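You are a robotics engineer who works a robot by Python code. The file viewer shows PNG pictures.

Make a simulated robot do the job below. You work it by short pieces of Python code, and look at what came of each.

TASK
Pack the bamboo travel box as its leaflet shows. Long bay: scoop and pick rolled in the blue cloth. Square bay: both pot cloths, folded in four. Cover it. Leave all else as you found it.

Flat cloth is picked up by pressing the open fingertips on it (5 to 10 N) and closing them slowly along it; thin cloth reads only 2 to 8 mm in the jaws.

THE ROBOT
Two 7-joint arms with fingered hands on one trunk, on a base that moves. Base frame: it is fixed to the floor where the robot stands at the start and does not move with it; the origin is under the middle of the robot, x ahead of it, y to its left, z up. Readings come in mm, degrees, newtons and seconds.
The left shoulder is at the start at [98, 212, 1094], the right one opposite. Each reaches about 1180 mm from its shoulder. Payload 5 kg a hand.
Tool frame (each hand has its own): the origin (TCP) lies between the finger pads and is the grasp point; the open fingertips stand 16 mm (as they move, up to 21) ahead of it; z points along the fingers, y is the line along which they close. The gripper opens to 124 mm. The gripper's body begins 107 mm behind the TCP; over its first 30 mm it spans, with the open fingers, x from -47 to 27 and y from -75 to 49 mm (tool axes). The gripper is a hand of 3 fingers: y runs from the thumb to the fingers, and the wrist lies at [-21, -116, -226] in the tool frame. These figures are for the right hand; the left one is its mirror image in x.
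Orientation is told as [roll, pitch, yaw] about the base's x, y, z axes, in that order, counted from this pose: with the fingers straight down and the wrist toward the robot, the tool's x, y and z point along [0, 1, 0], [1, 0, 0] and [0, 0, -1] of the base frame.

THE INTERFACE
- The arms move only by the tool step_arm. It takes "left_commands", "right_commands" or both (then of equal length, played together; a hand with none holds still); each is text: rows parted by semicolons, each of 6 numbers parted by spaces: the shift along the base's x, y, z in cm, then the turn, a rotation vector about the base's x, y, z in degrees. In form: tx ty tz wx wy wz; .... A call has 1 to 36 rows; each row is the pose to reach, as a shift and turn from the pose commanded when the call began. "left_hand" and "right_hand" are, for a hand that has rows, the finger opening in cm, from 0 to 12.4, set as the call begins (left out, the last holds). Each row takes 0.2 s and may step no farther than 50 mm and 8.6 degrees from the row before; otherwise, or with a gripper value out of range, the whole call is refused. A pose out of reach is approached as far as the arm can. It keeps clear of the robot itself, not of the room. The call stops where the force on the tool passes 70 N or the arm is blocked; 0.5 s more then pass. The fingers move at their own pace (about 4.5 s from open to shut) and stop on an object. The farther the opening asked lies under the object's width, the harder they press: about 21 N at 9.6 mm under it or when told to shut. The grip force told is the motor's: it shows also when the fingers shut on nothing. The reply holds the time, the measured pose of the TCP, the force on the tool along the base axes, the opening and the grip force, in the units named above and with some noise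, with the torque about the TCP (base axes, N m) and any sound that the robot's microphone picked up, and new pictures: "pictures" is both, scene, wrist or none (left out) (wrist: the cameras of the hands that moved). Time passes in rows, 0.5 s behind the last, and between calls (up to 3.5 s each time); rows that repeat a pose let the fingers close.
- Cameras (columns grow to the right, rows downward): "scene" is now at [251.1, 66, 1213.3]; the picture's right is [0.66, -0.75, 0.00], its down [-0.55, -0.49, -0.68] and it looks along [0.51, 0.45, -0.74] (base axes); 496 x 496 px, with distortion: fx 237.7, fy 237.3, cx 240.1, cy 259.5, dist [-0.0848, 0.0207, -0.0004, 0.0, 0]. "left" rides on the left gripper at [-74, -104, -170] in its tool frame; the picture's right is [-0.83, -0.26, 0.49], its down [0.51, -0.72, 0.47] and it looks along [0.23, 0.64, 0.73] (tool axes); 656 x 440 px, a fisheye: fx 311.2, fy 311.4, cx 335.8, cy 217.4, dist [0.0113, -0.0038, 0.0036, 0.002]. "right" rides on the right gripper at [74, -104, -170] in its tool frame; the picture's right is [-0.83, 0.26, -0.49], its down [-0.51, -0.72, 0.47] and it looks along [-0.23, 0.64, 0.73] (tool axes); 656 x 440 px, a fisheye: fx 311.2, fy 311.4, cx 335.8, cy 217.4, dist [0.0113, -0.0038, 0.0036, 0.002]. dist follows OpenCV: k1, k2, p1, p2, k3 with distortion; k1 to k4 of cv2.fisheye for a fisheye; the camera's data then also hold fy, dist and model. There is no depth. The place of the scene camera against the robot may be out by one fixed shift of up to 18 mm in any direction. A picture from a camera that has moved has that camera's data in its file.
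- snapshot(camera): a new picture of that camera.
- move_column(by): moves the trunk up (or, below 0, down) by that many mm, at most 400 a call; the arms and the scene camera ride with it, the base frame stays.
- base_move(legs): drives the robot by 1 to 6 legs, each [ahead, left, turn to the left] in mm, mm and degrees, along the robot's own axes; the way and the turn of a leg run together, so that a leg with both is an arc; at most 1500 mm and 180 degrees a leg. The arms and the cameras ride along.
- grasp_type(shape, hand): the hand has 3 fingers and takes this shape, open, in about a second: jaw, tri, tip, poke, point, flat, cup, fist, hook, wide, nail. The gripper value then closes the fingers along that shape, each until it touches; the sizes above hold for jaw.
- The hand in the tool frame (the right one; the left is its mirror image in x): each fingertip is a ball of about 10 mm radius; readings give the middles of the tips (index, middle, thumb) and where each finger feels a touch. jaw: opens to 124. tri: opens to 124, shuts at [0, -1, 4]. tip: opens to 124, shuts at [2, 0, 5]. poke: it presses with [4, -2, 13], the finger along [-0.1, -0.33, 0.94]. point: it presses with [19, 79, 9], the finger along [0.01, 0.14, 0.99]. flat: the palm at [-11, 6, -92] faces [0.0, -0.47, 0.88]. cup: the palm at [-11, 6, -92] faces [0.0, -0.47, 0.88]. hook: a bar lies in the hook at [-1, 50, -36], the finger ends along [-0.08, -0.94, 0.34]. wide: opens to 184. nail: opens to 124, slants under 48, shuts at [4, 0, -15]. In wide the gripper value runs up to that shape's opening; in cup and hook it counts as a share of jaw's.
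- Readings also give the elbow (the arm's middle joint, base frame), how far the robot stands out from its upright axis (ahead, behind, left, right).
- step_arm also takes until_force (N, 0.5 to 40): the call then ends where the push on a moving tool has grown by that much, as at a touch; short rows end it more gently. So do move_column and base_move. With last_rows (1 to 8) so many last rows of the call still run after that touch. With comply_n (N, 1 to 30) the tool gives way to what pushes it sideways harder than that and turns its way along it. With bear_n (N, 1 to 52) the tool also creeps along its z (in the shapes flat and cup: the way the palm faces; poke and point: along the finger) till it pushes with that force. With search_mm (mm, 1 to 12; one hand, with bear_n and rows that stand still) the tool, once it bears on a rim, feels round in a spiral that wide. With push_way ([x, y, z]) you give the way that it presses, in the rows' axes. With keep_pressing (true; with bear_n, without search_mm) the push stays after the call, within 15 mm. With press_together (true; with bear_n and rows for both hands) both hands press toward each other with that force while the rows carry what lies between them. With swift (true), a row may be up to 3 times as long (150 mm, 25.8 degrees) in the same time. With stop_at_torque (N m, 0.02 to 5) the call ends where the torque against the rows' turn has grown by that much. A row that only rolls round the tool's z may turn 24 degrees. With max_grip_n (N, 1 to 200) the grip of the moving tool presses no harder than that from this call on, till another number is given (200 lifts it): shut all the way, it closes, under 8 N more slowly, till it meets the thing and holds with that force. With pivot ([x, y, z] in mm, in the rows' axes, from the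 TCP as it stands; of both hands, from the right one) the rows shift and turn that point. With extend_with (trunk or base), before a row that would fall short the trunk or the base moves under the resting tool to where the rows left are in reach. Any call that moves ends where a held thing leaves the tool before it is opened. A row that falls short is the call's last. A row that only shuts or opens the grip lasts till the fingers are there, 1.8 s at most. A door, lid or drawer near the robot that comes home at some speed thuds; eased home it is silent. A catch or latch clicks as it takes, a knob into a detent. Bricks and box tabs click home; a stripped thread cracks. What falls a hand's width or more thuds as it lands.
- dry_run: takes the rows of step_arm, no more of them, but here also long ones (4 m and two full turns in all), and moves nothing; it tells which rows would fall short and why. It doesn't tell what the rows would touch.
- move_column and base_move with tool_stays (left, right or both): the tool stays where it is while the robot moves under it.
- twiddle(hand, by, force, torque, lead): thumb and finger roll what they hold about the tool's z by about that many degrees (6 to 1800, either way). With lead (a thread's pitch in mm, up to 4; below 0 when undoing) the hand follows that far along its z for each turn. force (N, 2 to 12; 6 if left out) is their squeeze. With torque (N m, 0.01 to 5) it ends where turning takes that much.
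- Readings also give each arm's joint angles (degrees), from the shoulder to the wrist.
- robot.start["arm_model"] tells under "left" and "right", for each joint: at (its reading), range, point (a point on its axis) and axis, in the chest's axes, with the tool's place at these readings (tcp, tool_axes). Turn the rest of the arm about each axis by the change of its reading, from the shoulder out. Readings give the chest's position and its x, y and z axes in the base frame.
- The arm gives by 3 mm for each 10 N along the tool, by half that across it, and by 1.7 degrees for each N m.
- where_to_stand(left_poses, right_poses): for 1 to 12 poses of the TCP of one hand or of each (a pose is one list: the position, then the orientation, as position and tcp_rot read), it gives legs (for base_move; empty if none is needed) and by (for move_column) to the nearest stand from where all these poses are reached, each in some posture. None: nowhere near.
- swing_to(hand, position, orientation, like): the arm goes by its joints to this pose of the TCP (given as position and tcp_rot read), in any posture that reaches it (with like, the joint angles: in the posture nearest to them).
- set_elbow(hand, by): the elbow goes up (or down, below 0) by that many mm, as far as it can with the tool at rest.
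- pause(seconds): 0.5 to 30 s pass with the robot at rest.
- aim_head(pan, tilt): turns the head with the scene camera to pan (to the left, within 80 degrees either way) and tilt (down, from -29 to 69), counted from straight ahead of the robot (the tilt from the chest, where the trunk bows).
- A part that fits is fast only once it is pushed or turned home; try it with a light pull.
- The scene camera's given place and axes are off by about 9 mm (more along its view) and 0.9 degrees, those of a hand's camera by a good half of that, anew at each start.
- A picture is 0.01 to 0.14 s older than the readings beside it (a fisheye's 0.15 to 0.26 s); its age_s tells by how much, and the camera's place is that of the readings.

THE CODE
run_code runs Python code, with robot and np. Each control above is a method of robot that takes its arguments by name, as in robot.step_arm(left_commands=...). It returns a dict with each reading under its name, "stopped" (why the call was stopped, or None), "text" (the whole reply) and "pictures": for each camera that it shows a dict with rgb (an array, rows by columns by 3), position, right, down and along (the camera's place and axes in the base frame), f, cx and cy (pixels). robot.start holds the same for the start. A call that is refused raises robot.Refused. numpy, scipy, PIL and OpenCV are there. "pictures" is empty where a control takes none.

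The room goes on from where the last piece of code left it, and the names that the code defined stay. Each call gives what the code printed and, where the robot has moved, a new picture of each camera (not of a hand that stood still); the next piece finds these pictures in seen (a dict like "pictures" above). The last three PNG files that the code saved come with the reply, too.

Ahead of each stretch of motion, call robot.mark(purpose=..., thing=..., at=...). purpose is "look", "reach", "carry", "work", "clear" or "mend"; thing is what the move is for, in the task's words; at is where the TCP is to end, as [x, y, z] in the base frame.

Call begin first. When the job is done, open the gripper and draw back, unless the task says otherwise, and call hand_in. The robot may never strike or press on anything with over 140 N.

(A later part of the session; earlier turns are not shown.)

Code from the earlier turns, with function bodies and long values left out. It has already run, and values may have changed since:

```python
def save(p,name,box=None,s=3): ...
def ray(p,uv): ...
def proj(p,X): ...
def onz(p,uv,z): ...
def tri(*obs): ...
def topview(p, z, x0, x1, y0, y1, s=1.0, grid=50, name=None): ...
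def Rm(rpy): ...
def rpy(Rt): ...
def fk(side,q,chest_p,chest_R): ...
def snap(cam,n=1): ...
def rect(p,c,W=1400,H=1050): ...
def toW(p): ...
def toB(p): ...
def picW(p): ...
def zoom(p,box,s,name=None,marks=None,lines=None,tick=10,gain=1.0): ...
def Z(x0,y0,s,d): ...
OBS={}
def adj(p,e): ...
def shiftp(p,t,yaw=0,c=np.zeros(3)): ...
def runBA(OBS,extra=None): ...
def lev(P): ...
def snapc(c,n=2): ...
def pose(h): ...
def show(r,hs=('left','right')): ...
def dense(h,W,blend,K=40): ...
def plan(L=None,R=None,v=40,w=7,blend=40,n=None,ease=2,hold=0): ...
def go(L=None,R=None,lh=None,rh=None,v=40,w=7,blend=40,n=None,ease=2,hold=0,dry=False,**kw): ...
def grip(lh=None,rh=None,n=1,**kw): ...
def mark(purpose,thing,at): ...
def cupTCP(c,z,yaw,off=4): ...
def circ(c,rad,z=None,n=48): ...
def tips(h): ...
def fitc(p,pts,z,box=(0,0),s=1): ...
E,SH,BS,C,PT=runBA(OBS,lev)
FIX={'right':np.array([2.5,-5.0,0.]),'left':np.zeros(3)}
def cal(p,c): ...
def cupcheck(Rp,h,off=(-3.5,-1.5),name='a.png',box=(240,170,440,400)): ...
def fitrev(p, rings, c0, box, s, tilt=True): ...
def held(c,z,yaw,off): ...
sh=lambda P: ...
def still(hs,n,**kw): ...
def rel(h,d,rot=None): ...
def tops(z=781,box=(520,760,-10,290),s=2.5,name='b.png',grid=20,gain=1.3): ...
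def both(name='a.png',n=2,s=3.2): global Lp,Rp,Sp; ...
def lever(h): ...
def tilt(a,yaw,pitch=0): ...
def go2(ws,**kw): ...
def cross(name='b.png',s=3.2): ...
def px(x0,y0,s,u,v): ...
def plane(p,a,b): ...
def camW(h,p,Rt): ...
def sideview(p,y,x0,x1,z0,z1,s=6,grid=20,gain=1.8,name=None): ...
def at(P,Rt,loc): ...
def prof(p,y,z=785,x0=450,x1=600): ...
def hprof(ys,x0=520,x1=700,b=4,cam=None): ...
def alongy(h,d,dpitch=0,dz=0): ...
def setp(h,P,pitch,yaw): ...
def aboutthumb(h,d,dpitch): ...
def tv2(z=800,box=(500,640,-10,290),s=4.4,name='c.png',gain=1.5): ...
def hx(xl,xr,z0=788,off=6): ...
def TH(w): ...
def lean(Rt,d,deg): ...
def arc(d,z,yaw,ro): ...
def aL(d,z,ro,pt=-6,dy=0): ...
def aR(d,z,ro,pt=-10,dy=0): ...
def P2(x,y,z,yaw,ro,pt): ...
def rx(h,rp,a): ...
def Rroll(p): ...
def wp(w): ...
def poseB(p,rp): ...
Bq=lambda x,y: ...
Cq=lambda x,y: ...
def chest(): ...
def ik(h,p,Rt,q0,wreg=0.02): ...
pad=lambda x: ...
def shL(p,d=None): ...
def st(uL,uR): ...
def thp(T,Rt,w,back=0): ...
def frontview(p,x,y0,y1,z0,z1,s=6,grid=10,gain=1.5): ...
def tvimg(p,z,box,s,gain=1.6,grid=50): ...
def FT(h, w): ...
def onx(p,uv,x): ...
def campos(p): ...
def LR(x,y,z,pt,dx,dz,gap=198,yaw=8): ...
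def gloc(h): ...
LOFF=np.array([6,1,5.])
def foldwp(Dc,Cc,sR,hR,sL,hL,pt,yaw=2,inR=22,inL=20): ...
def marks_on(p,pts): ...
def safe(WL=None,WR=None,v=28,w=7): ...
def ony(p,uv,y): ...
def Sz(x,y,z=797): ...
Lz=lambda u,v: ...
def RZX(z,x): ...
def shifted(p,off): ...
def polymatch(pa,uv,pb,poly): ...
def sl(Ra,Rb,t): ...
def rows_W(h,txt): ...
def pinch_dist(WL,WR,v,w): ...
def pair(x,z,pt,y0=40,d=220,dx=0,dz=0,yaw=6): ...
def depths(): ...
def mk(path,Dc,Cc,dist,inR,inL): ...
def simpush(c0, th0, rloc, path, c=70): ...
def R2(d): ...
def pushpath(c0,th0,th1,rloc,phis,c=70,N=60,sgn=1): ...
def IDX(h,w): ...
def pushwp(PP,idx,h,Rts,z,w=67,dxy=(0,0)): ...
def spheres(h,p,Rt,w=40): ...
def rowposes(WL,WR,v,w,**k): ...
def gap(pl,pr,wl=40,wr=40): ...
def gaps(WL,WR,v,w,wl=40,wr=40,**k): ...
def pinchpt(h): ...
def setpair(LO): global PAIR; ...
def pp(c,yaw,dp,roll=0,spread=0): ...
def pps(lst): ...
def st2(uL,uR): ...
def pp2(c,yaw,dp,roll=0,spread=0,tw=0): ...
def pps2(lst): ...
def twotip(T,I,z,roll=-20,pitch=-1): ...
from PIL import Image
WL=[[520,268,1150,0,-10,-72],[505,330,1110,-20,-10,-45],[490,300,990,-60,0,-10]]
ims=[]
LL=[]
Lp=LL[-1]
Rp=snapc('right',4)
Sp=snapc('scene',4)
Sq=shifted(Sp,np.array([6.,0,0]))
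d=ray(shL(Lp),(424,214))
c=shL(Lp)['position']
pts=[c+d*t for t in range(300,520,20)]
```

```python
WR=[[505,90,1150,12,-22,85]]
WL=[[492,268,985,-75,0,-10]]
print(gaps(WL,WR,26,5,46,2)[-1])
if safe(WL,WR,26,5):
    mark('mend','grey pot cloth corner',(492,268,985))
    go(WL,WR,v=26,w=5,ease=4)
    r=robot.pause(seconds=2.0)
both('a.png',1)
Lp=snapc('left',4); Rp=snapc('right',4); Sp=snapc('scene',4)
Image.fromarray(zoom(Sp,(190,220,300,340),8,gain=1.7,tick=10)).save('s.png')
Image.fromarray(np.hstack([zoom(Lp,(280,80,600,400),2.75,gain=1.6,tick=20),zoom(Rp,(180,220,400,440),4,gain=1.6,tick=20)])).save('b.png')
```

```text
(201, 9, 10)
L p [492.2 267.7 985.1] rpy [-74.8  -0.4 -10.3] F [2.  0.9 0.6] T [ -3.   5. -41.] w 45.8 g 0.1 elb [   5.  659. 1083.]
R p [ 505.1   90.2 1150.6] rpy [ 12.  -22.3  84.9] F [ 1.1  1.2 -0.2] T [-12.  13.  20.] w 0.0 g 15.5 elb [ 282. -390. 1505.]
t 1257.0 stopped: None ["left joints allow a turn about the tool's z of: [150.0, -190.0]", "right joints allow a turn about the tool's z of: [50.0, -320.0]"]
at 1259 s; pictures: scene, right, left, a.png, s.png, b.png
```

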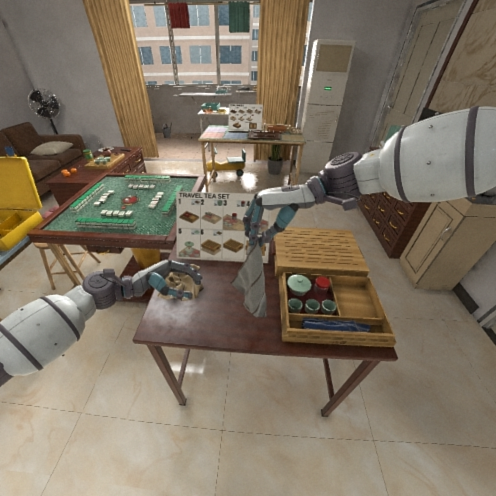

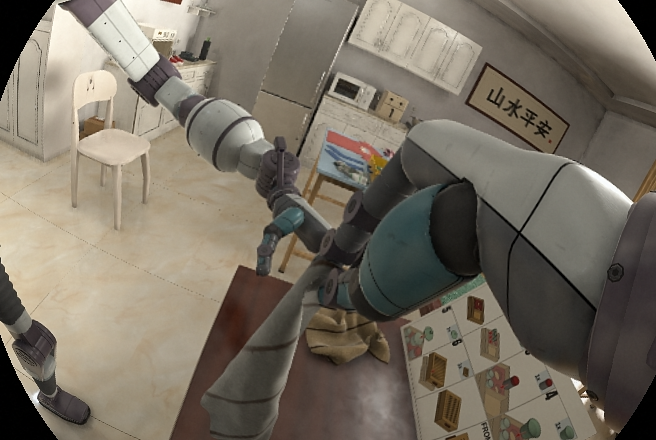

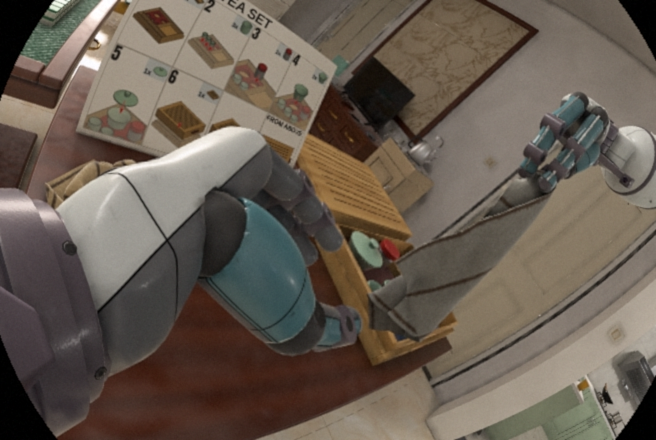

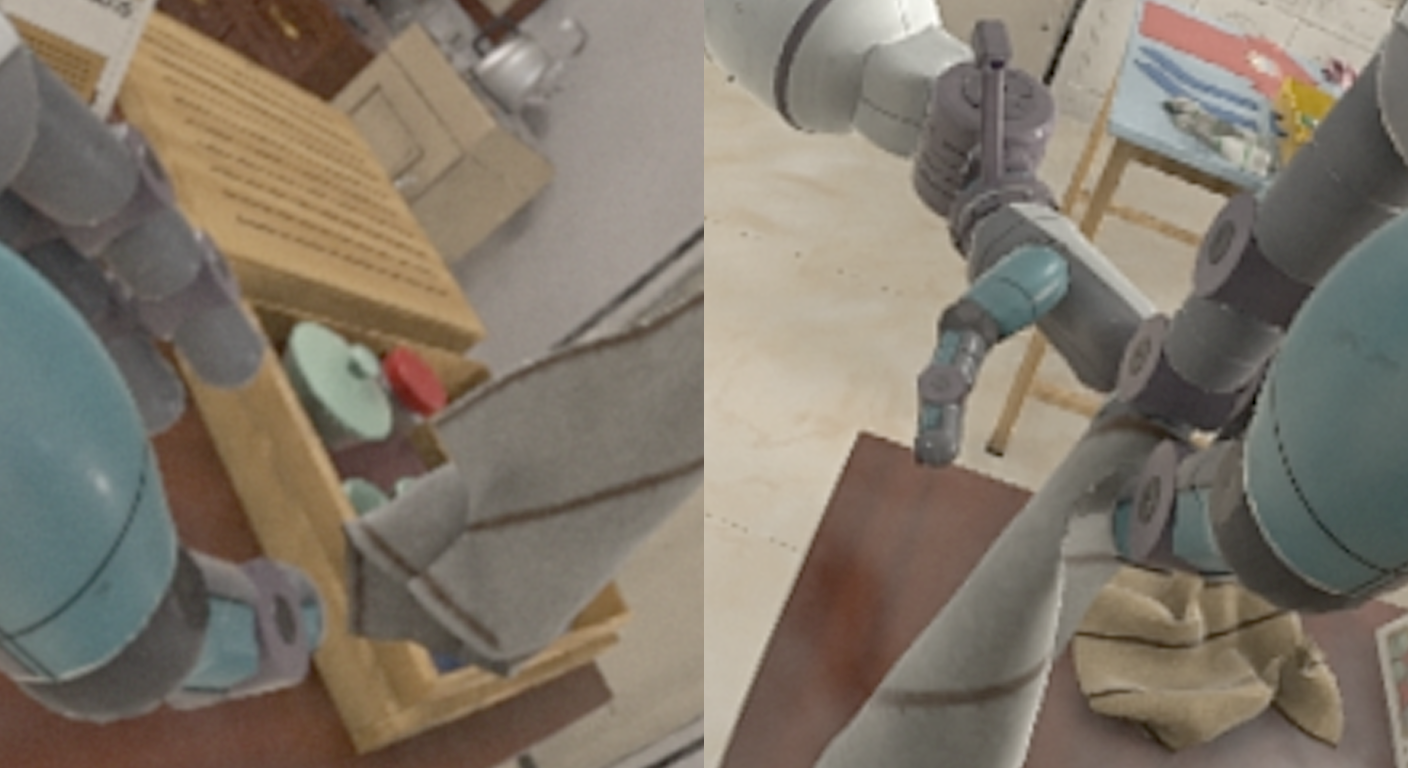

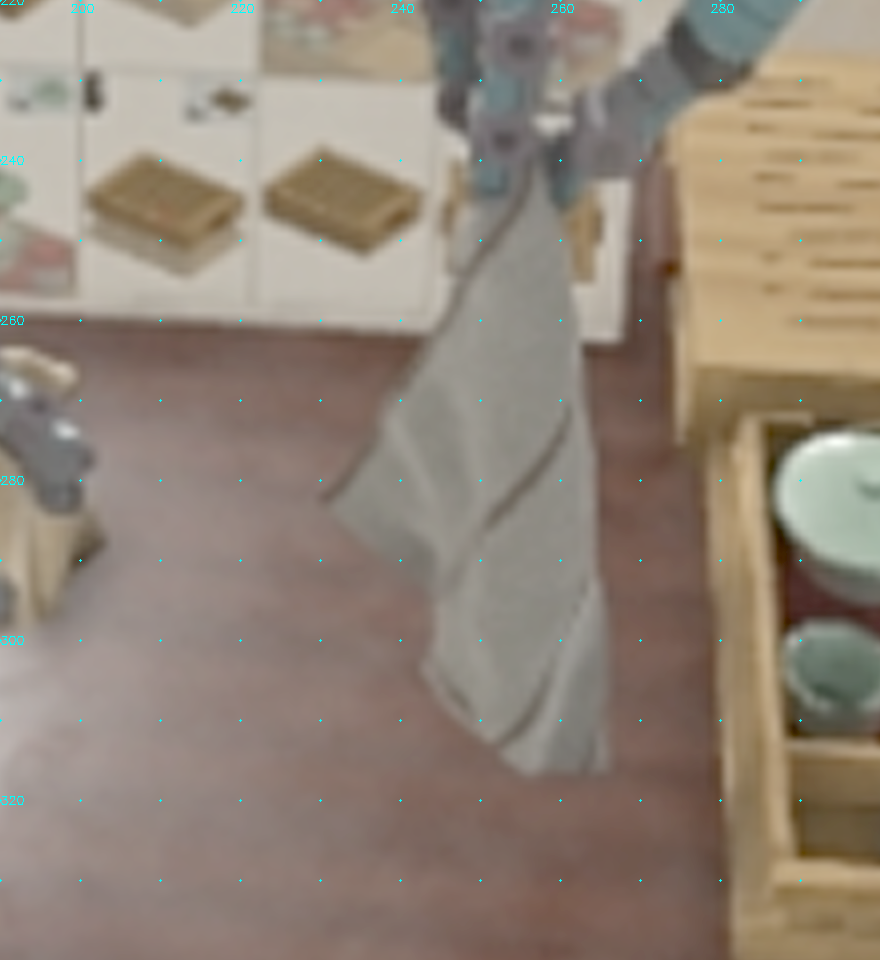

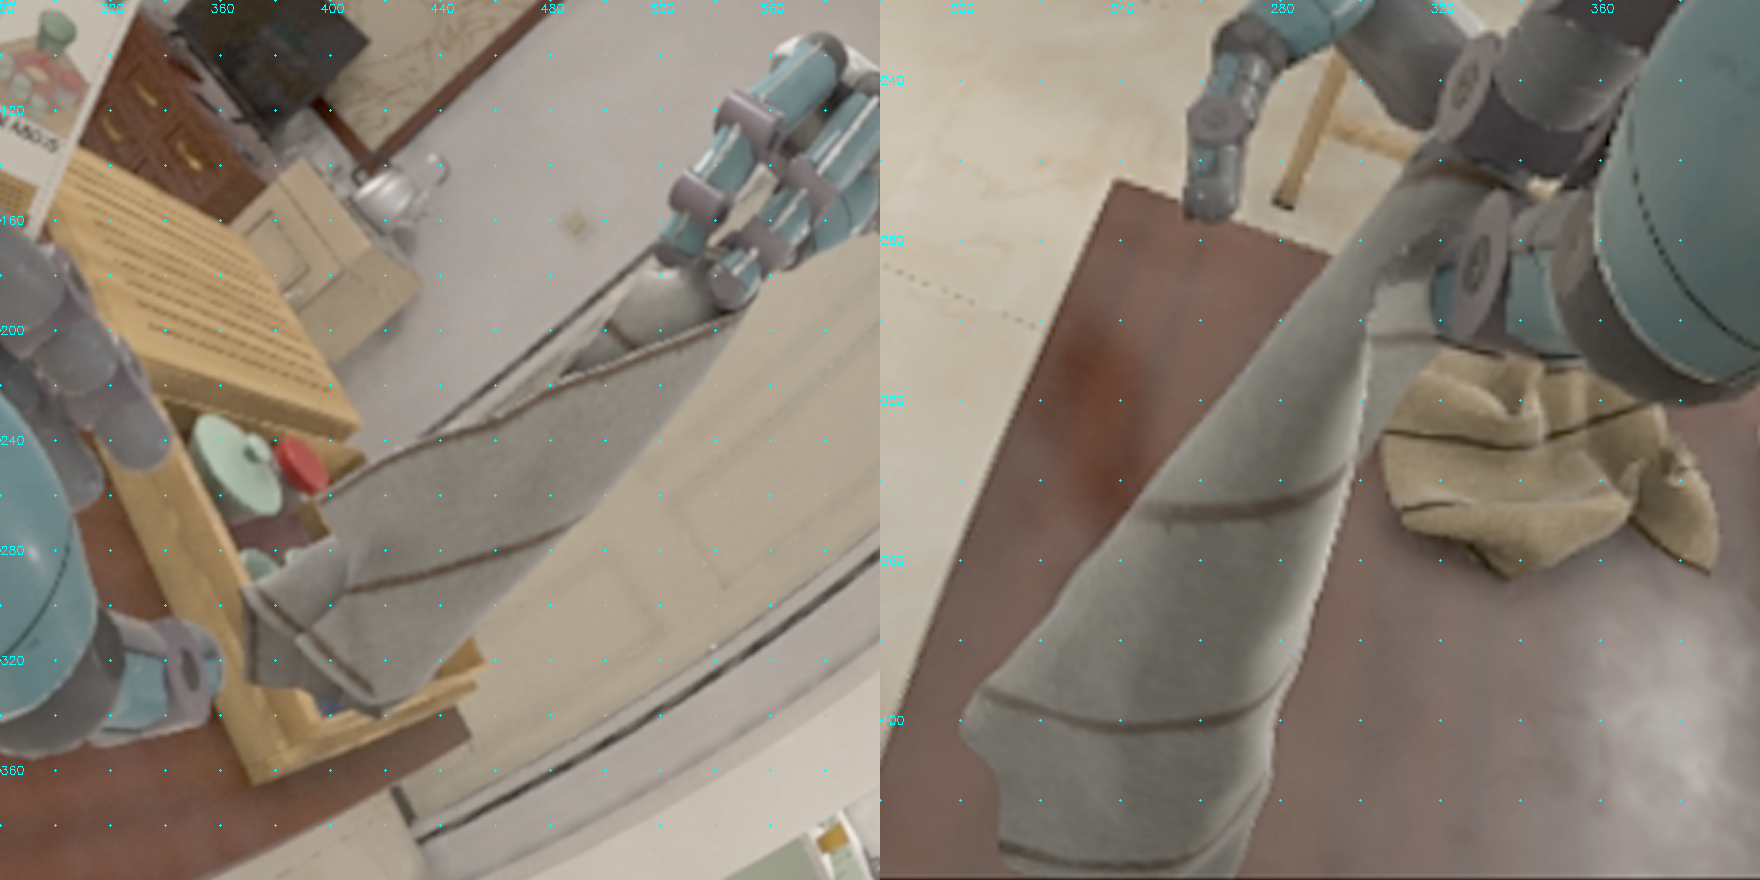

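```python
Sl=shifted(Sp,np.array([0.,-1,-5]))
c1,e=tri((Lp,(394,262)),(Sl,(230,282.7))); print(c1,e,np.linalg.norm(c1-LOFF-pose('right')[0]))
print(tri((Lp,(406,294.5)),(Sl,(250.5,286))))
print(tri((Lp,(406,276)),(Sl,(244,290))))
print(tri((Lp,(414,249)),(Sl,(237.5,274))))
```

```text
[511.  158.3 989.6] [1.2 1.2] 179.04459274425378
(array([502. ,  98.1, 968.4]), array([16.1, 16.1]))
(array([502.7, 115.1, 974.2]), array([1.6, 1.6]))
(array([ 520.8,  136.7, 1011.1]), array([6.7, 6.7]))
at 1259 s; pictures: none, as the robot has not moved
```

```python
WL=[[517,205,1003,-75,0,-10],[508,143,995,-75,0,-10]]
if safe(WL,None):
    mark('mend','grey pot cloth corner',(508,143,995))
    go(WL,None,v=18,lh=38)
Lp=snapc('left',2); Sp=snapc('scene',3)
Image.fromarray(np.hstack([zoom(Lp,(270,170,470,370),4.4,gain=1.6,tick=0),zoom(Sp,(200,230,288,318),10,gain=1.7,tick=0)])).save('b.png')
```

```text
L p [507.9 142.7 995.2] rpy [-75.    0.2  -9.8] F [2.  0.5 0.7] T [ -1.   5. -40.] w 37.5 g 0.0 elb [  65.  627. 1072.]
t 1261.5 stopped: None ["left joints allow a turn about the tool's z of: [170.0, -190.0]"]
at 1262 s; pictures: scene, left, b.png
```

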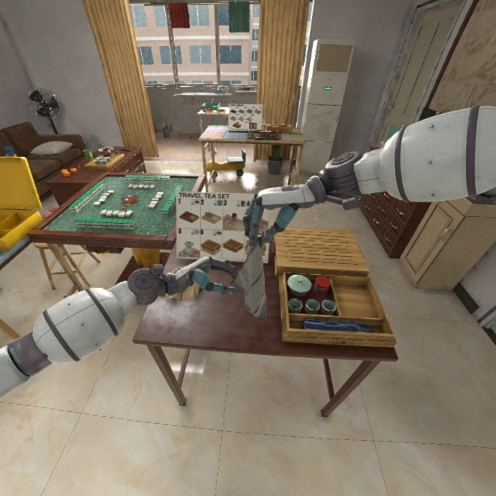

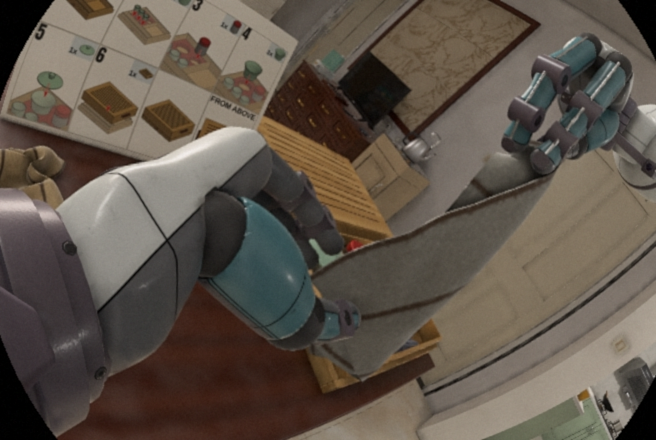

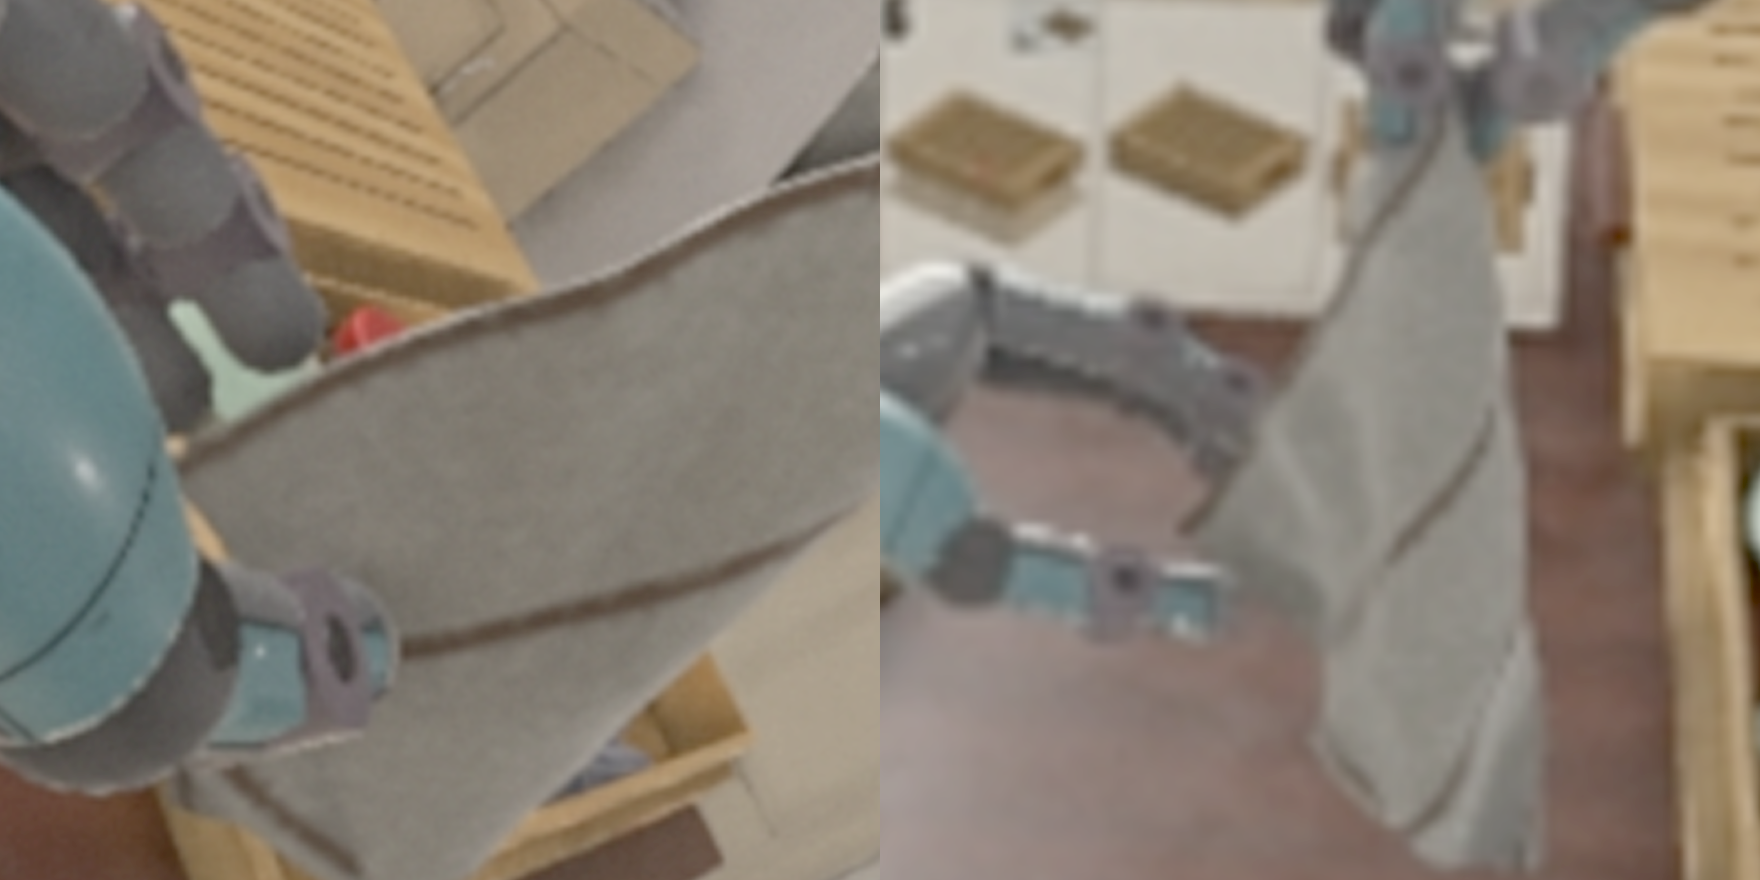

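```python
grip(lh=0,n=1,max_grip_n=16)
WL=[[500,190,1030,-55,-8,-8],[450,235,1065,-20,-20,-4],[386,243,1070,0,-25,0]]
WR=[[495,75,1125,10,-22,60],[440,62,1085,4,-24,22],[380,62,1065,0,-25,0]]
print(gaps(WL,WR,26,6,2,2))
res=rowposes(WL,WR,26,6)
print([round(np.linalg.norm(a[0]-LOFF-b[0])) for a,b in zip(res['left'],res['right'])])
print(safe(WL,WR,26,6))
Lp=snapc('left',2); Image.fromarray(zoom(Lp,(270,170,470,370),4.4,gain=1.6,tick=0)).save('b.png')
```

```text
L p [507.8 142.8 994.9] rpy [-74.9   0.2  -9.8] F [2.  0.4 1. ] T [ -1.   5. -40.] w 0.0 g 15.8 elb [  65.  628. 1072.]
t 1264.2 stopped: None ["left joints allow a turn about the tool's z of: [170.0, -190.0]"]
[(127, 8, 10), (122, 8, 10), (117, 8, 10), (115, 9, 10), (111, 9, 9), (109, 9, 9), (109, 9, 9), (110, 9, 9), (112, 9, 9), (115, 9, 9), (119, 9, 9), (123, 9, 9), (116, 0, 0), (85, 0, 0), (51, 0, 0), (17, 0, 0), (-8, 0, 0), (-16, 0, 0)]
[166, 161, 155, 152, 150, 150, 151, 153, 156, 159, 163, 166, 170, 174, 177, 178, 180, 180]
NOT OK: left hand would fall short: row 16, 17, 18 (row 16: joint 4 at its end (1 is at the shoulder); short by 11.0 mm and 4.0 degrees; the last pose is in reach with the trunk moved by -450.0 mm; with extend_with the robot looks for a place from which the rows are in reach)
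left fingertips at the last pose, as now bent (base frame): [[934.0, 903.0, 1067.0], [959.0, 909.0, 1067.0], [941.0, 917.0, 1061.0]
False
at 1265 s; pictures: scene, left, b.png
```

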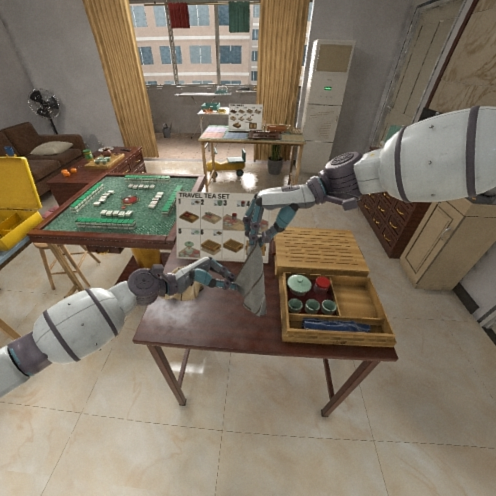

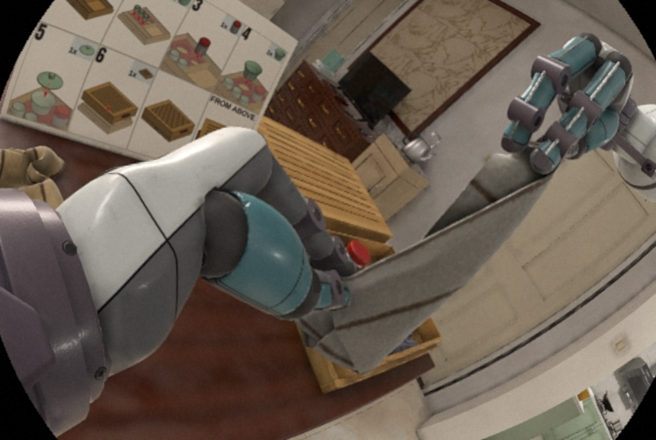

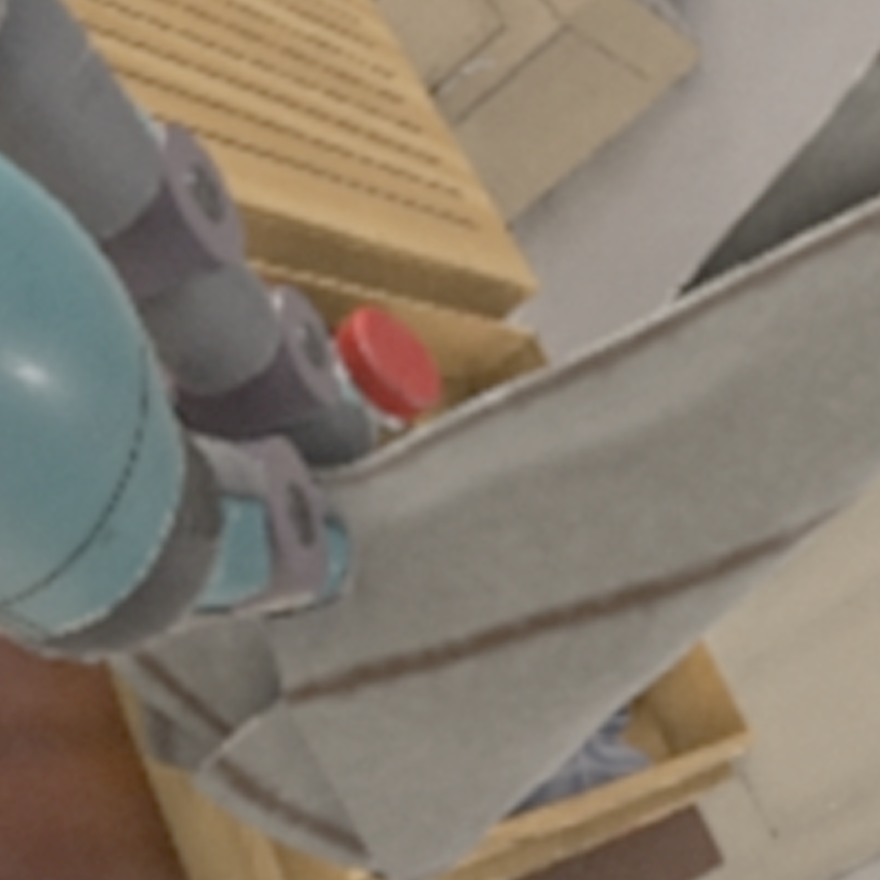

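```python
WL=[[502,190,1025,-55,-8,-10],[480,235,1050,-22,-18,-11],[451,243,1055,0,-22,-12]]
WR=[[497,75,1120,10,-22,60],[470,62,1075,4,-22,28],[445,62,1050,0,-22,12]]
print(gaps(WL,WR,26,6,2,2))
res=rowposes(WL,WR,26,6)
print([round(np.linalg.norm(a[0]-LOFF-b[0])) for a,b in zip(res['left'],res['right'])])
if safe(WL,WR,26,6):
    mark('mend','grey pot cloth',(445,62,1050))
    go(WL,WR,v=26,w=6)
both('a.png',2)
Image.fromarray(zoom(Sp,(170,220,310,360),6.5,gain=1.7,tick=10)).save('s.png')
```

```text
[(127, 8, 10), (121, 8, 10), (116, 8, 10), (114, 9, 9), (111, 9, 9), (109, 9, 9), (110, 9, 9), (112, 9, 9), (115, 9, 9), (119, 9, 9), (124, 9, 9), (129, 9, 9), (116, 0, 0), (84, 0, 0), (61, 0, 0), (54, 0, 0)]
[166, 161, 155, 152, 150, 151, 153, 156, 160, 164, 168, 173, 176, 178, 179, 180]
L p [ 450.6  243.2 1055.3] rpy [ -0.2 -21.8 -12. ] F [0.8 0.4 0.2] T [ -5.  14. -12.] w 0.0 g 16.1 elb [  63.  693. 1165.]
R p [ 444.8   61.2 1050.4] rpy [ -0.2 -22.   12.1] F [ 0.6 -0.  -1. ] T [ 4. -2.  8.] w 0.0 g 16.0 elb [ 300. -395. 1411.]
t 1269.6 stopped: None ["left joints allow a turn about the tool's z of: [280.0, -60.0]", "right joints allow a turn about the tool's z of: [70.0, -80.0]"]
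at 1271 s; pictures: scene, right, left, a.png, s.png
```

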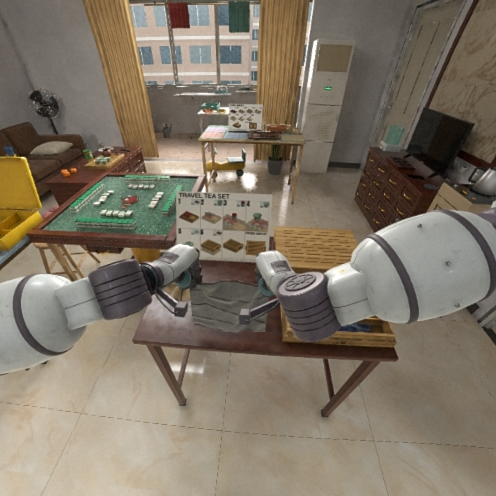

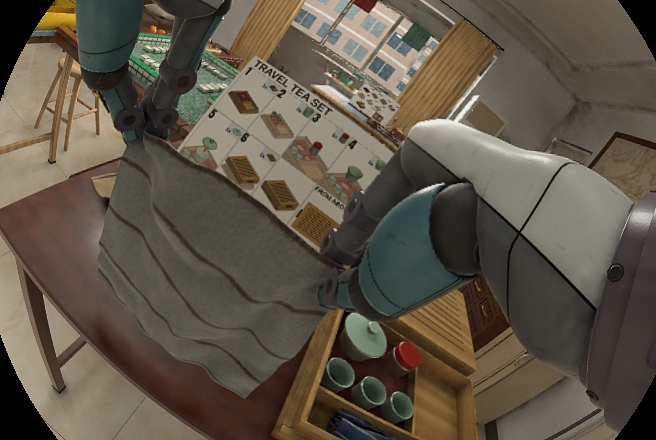

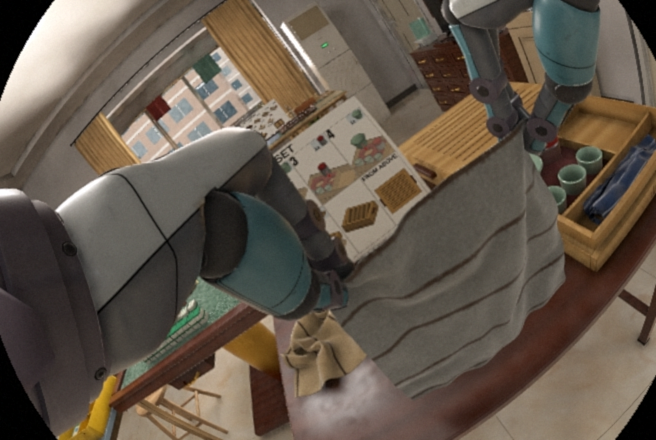

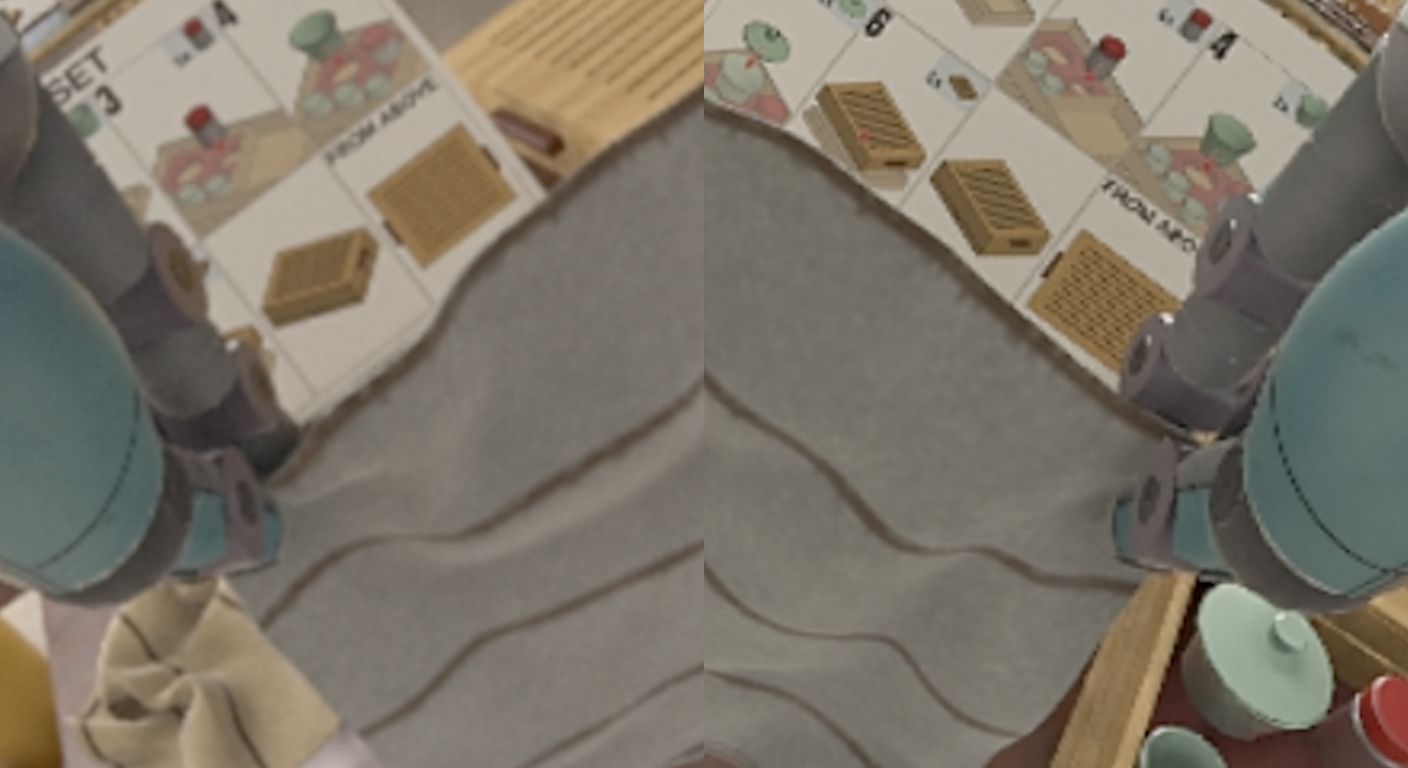

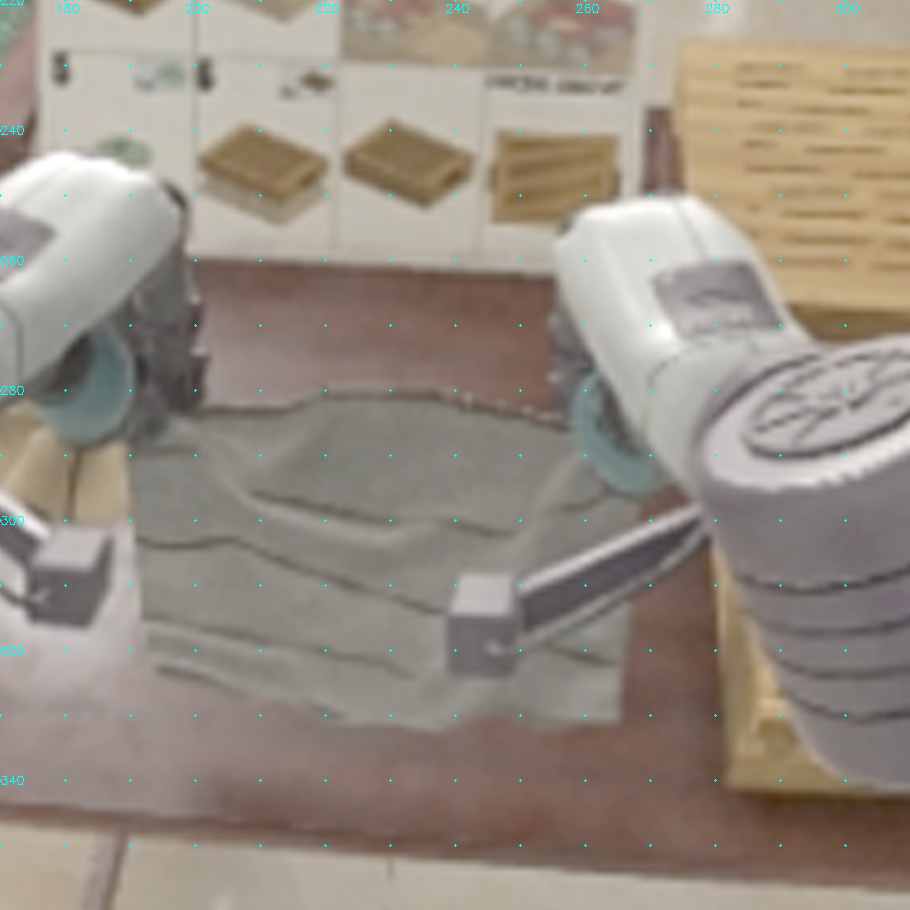

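```python
Lp=snapc('left',4); Rp=snapc('right',4); Sp=snapc('scene',4)
Image.fromarray(np.hstack([zoom(Lp,(300,100,600,420),3,gain=1.6,tick=20),zoom(Rp,(70,100,370,420),3,gain=1.6,tick=20)])).save('b.png')
Sq=shifted(Sp,np.array([6.,0,0]))
print(tri((shL(Lp),(412,397)),(Rp,(98,262)),(Sq,(194,324))))
print(tri((shL(Lp),(565,285)),(Rp,(246,397)),(Sq,(265.5,331))))
```

```text
(array([438.2, 267.4, 858.5]), array([1.1, 4.1, 3.6]))
(array([452.1,  38.1, 816.1]), array([4.2, 2.2, 2.1]))
at 1271 s; pictures: b.png
```

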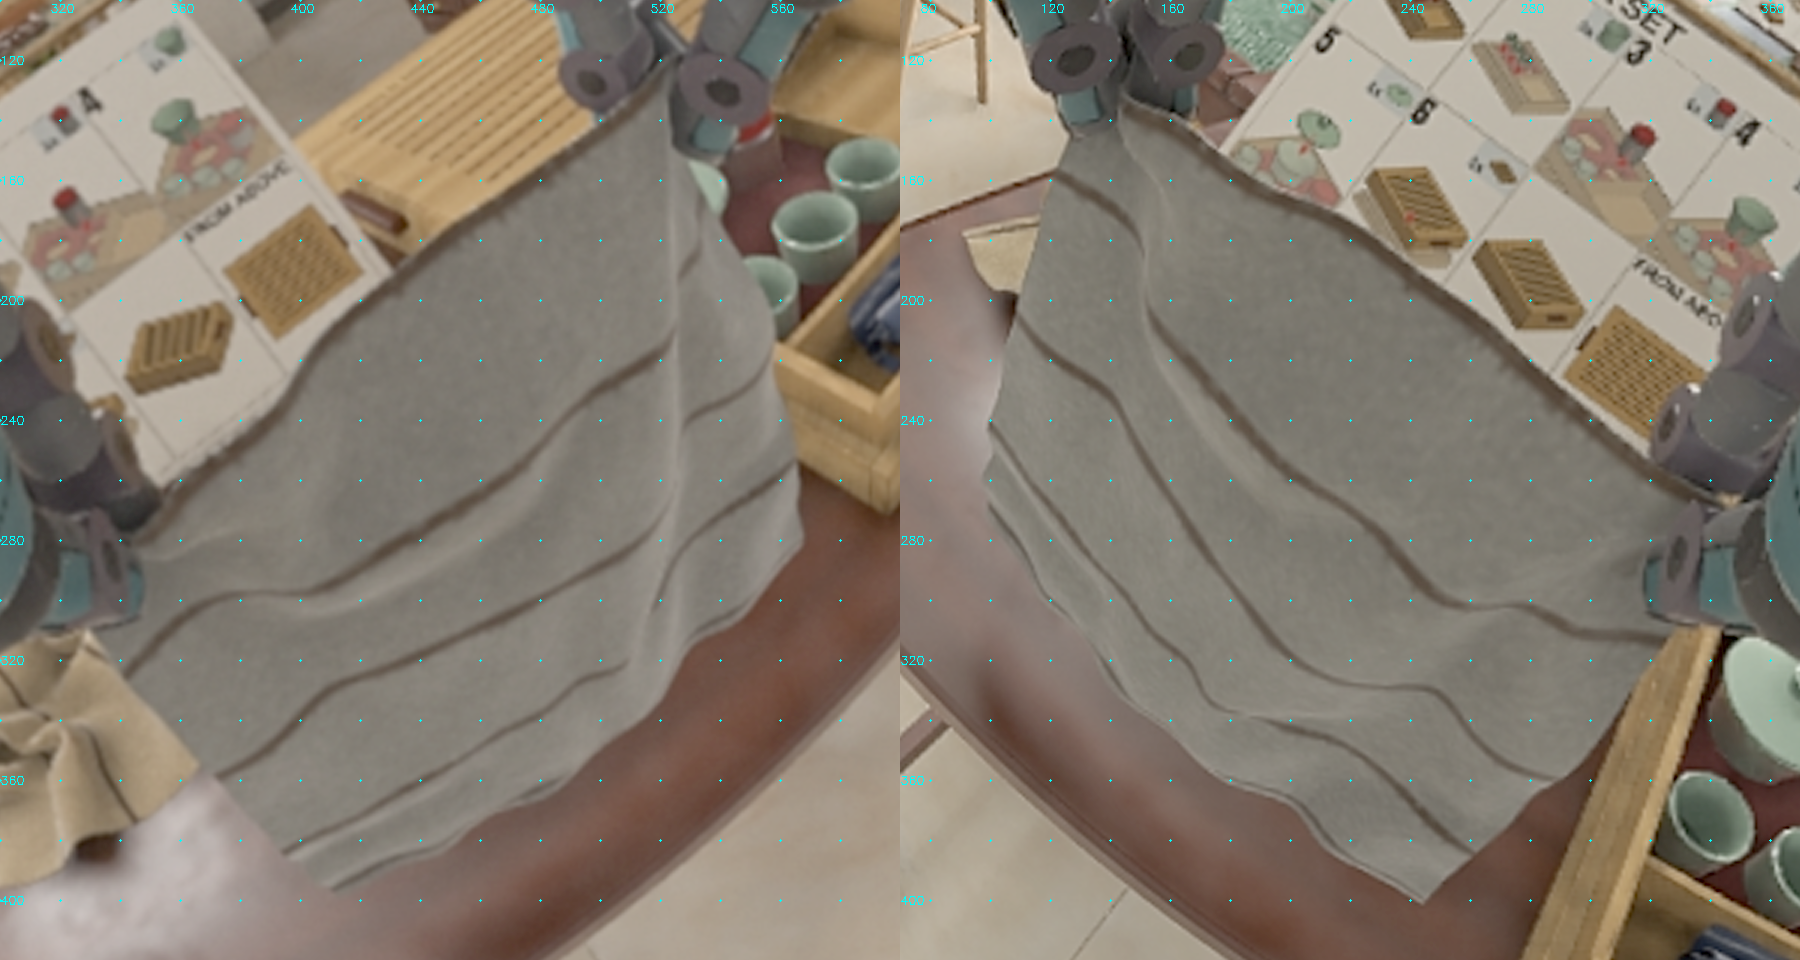

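```python
Le=[st(a,b) for a,b in [((340,326),(121,157)),((372,359),(108,206)),((395,385),(100,243)),((411,396),(99,268))]]
Re=[st(a,b) for a,b in [((533,185),(325,314)),((557,222),(291,360)),((566,254),(261,385)),((567,280),(244,401))]]
for E in (Le,Re):
    for x in E: print(x)
    X=np.array([x[0] for x in E]); print(np.linalg.norm(np.diff(X,axis=0),axis=1))
print([np.linalg.norm(a[0]-b[0]) for a,b in zip(Le,Re)])
print(pinchpt('left')-LOFF, pinchpt('right'))
# top hem by epipolar matching
def curve3(uvL,uvR):
    uvL=np.array(uvL,float); uvR=np.array(uvR,float)
    t=np.linspace(0,len(uvR)-1,200); RR=np.stack([np.interp(t,np.arange(len(uvR)),uvR[:,i]) for i in (0,1)],1)
    out=[]
    for u in uvL:
        b=min((tri((shL(Lp),u),(Rp,v)) for v in RR),key=lambda z:z[1].sum()); out.append(b[0])
    return np.array(out)
```

```text
(array([ 440.2,  260.5, 1009.9]), array([0.4, 0.4]))
(array([441.7, 264.1, 950.9]), array([0.5, 0.5]))
(array([443.9, 270.1, 889.8]), array([0., 0.]))
(array([447.2, 269.9, 843.2]), array([0.5, 0.5]))
[59.1 61.4 46.7]
(array([475.1,  41. , 976.3]), array([8.3, 8.3]))
(array([453.5,  36.7, 926.6]), array([3.7, 3.7]))
(array([437.2,  43. , 888.7]), array([0.5, 0.5]))
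(array([441. ,  40.5, 832.4]), array([1., 1.]))
[54.4 41.7 56.5]
[np.float64(224.78260608863846), np.float64(228.99888646017476), np.float64(227.20147446704655), np.float64(229.73776354791997)]
[ 443.3  244.9 1043.8] [ 444.4   58.9 1044.8]
at 1271 s; pictures: none, as the robot has not moved
```

```python
gl=gloc('left'); gr=gloc('right'); print(gl,gr)
path=[(405,1002,-40,192,10),(340,962,-52,198,9),(308,930,-50,200,9),(335,900,-42,200,9),(395,875,-28,200,8),(480,866,-14,200,8),(570,866,-4,200,8),(598,874,0,200,8)]
WL=[];WR=[]
for x,z,pt,d,yw in path:
    a,b=pair(x,z,pt,y0=147-d/2,d=d,yaw=yw); WL.append(a); WR.append(b)
print(min(g[0] for g in gaps(WL,WR,22,6,2,2)))
if safe(WL,WR,22,6):
    mark('work','grey pot cloth',WR[-1][0])
    go(WL,WR,v=[26,26,22,22,22,22,20,16],w=6,blend=25)
both('a.png',3)
Image.fromarray(zoom(Sp,(170,250,310,370),6.5,gain=1.7,tick=10)).save('s.png')
Image.fromarray(np.hstack([tvimg(shL(Lp),781,(370,640,0,300),3,gain=1.5,grid=20),tvimg(Rp,781,(370,640,0,300),3,gain=1.5,grid=20)])).save('b.png')
```

```text
[ 2.4 -4.1  5.3] [-2.1 -3.   4.9]
29
L p [608.  245.1 884. ] rpy [ 0.  -0.3 -8.1] F [ 0.6 -1.  -0.2] T [-7.  7.  0.] w 0.0 g 15.7 elb [ 174.  588. 1115.]
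R p [600.7  49.7 878.5] rpy [ 0.4 -0.1  8. ] F [ 0.6  1.4 -0.3] T [-2.  9.  3.] w 0.0 g 15.7 elb [ 300. -364. 1246.]
t 1276.9 stopped: None ["left joints allow a turn about the tool's z of: [200.0, -80.0]", "right joints allow a turn about the tool's z of: [130.0, -40.0]"]
Traceback (most recent call last):
  File "code506", line 10, in <module>
    both('a.png',3)
    ~~~~^^^^^^^^^^^
  File "code66", line 7, in both
    Lp=snapc('left',n); Rp=snapc('right',n); Sp=snapc('scene',n)
  File "code13", line 8, in snapc
    def snapc(c,n=2): return cal(snap(c,n),c)
                             ~~~^^^^^^^^^^^^^
  File "code19", line 6, in cal
    q=adj(picW(p),E[c])
                  ~^^^
TypeError: list indices must be integers or slices, not str
at 1277 s; pictures: scene, right, left
```

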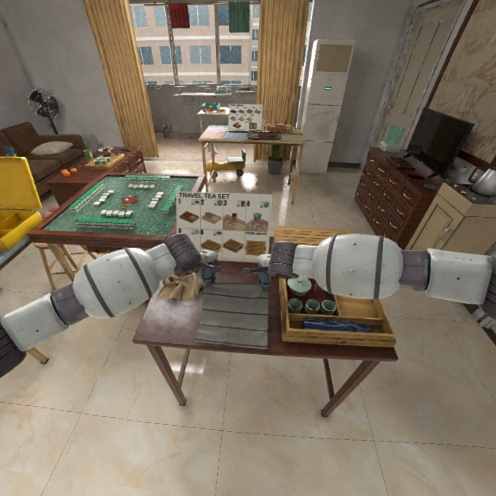

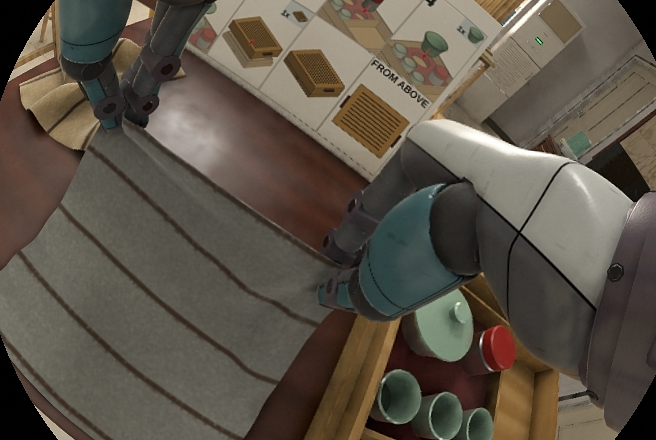

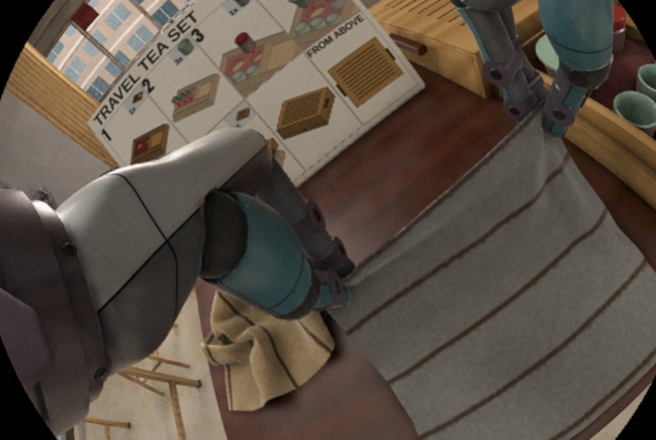

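```python
import linecache,re
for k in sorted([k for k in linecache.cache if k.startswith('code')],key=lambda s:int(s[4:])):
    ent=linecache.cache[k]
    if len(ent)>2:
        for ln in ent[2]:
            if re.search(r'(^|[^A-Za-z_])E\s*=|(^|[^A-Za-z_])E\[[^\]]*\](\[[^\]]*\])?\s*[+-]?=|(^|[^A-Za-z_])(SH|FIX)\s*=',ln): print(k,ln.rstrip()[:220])
print(SH,FIX)
```

```text
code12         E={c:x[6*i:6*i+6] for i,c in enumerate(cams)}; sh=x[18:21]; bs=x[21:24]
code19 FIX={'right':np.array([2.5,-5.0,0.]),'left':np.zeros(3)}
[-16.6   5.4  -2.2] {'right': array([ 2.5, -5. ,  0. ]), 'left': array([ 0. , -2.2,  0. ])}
at 1277 s; pictures: none, as the robot has not moved
```

```python
try:
    E_,SH_,BS_,C_,PT_=runBA(OBS,lev)
    print(E_,SH_)
    E=E_
    q=snapc('scene',1); print(q['position'],Sp['position'],(q['along']-Sp['along'])*1000,(q['right']-Sp['right'])*1000)
    CALIB={k:v.copy() for k,v in E.items()}
except Exception as ex:
    import traceback; traceback.print_exc()
```

```text
S3 rms 0.36 max 1.14 [ 0.3  0.4  0.1 -0.   0.   0. ]
S0 rms 0.46 max 1.37 [-0.2 -0.6 -0.   0.  -0.  -0. ]
L0 rms 0.96 max 3.22 [ 0.1 -0.3 -1.  -0.1  0.1  0. ]
R3 rms 0.67 max 1.43 [ 0.4  0.  -0.   0.1  0.1  0.1]
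L3 rms 0.87 max 2.33 [-0.1  0.6  0.7  0.  -0.   0. ]
R0 rms 0.28 max 0.46 [ 1.5  1.2  1.  -0.   0.1  0. ]
R4 rms 0.54 max 1.19 [-1.1 -0.7 -0.9  0.  -0.2 -0.2]
{'scene': array([ 7.5, -4.6, 18.7, -0.2,  0.8,  0.3]), 'left': array([ 0.2,  1.3, -1.5, -0.1,  0.2,  0.2]), 'right': array([ 3.6,  1.6,  0. ,  0.3,  0.2, -0.1])} [-16.6   5.4  -2.2]
[  34.3   90.5 1515. ] [  35.2   90.5 1514.4] [0. 0. 0.] [-0. -0. -0.]
at 1277 s; pictures: none, as the robot has not moved
```

```python
both('a.png',4)
Sq=shifted(Sp,np.array([6.,0,0]))
Image.fromarray(np.hstack([tvimg(shL(Lp),781,(370,640,0,300),2.6,gain=1.5,grid=20),tvimg(Rp,781,(370,640,0,300),2.6,gain=1.5,grid=20)])).save('b.png')
Image.fromarray(tvimg(Sq,781,(370,640,0,300),3,gain=1.6,grid=20)).save('s.png')
```

```text
at 1277 s; pictures: a.png, b.png, s.png
```

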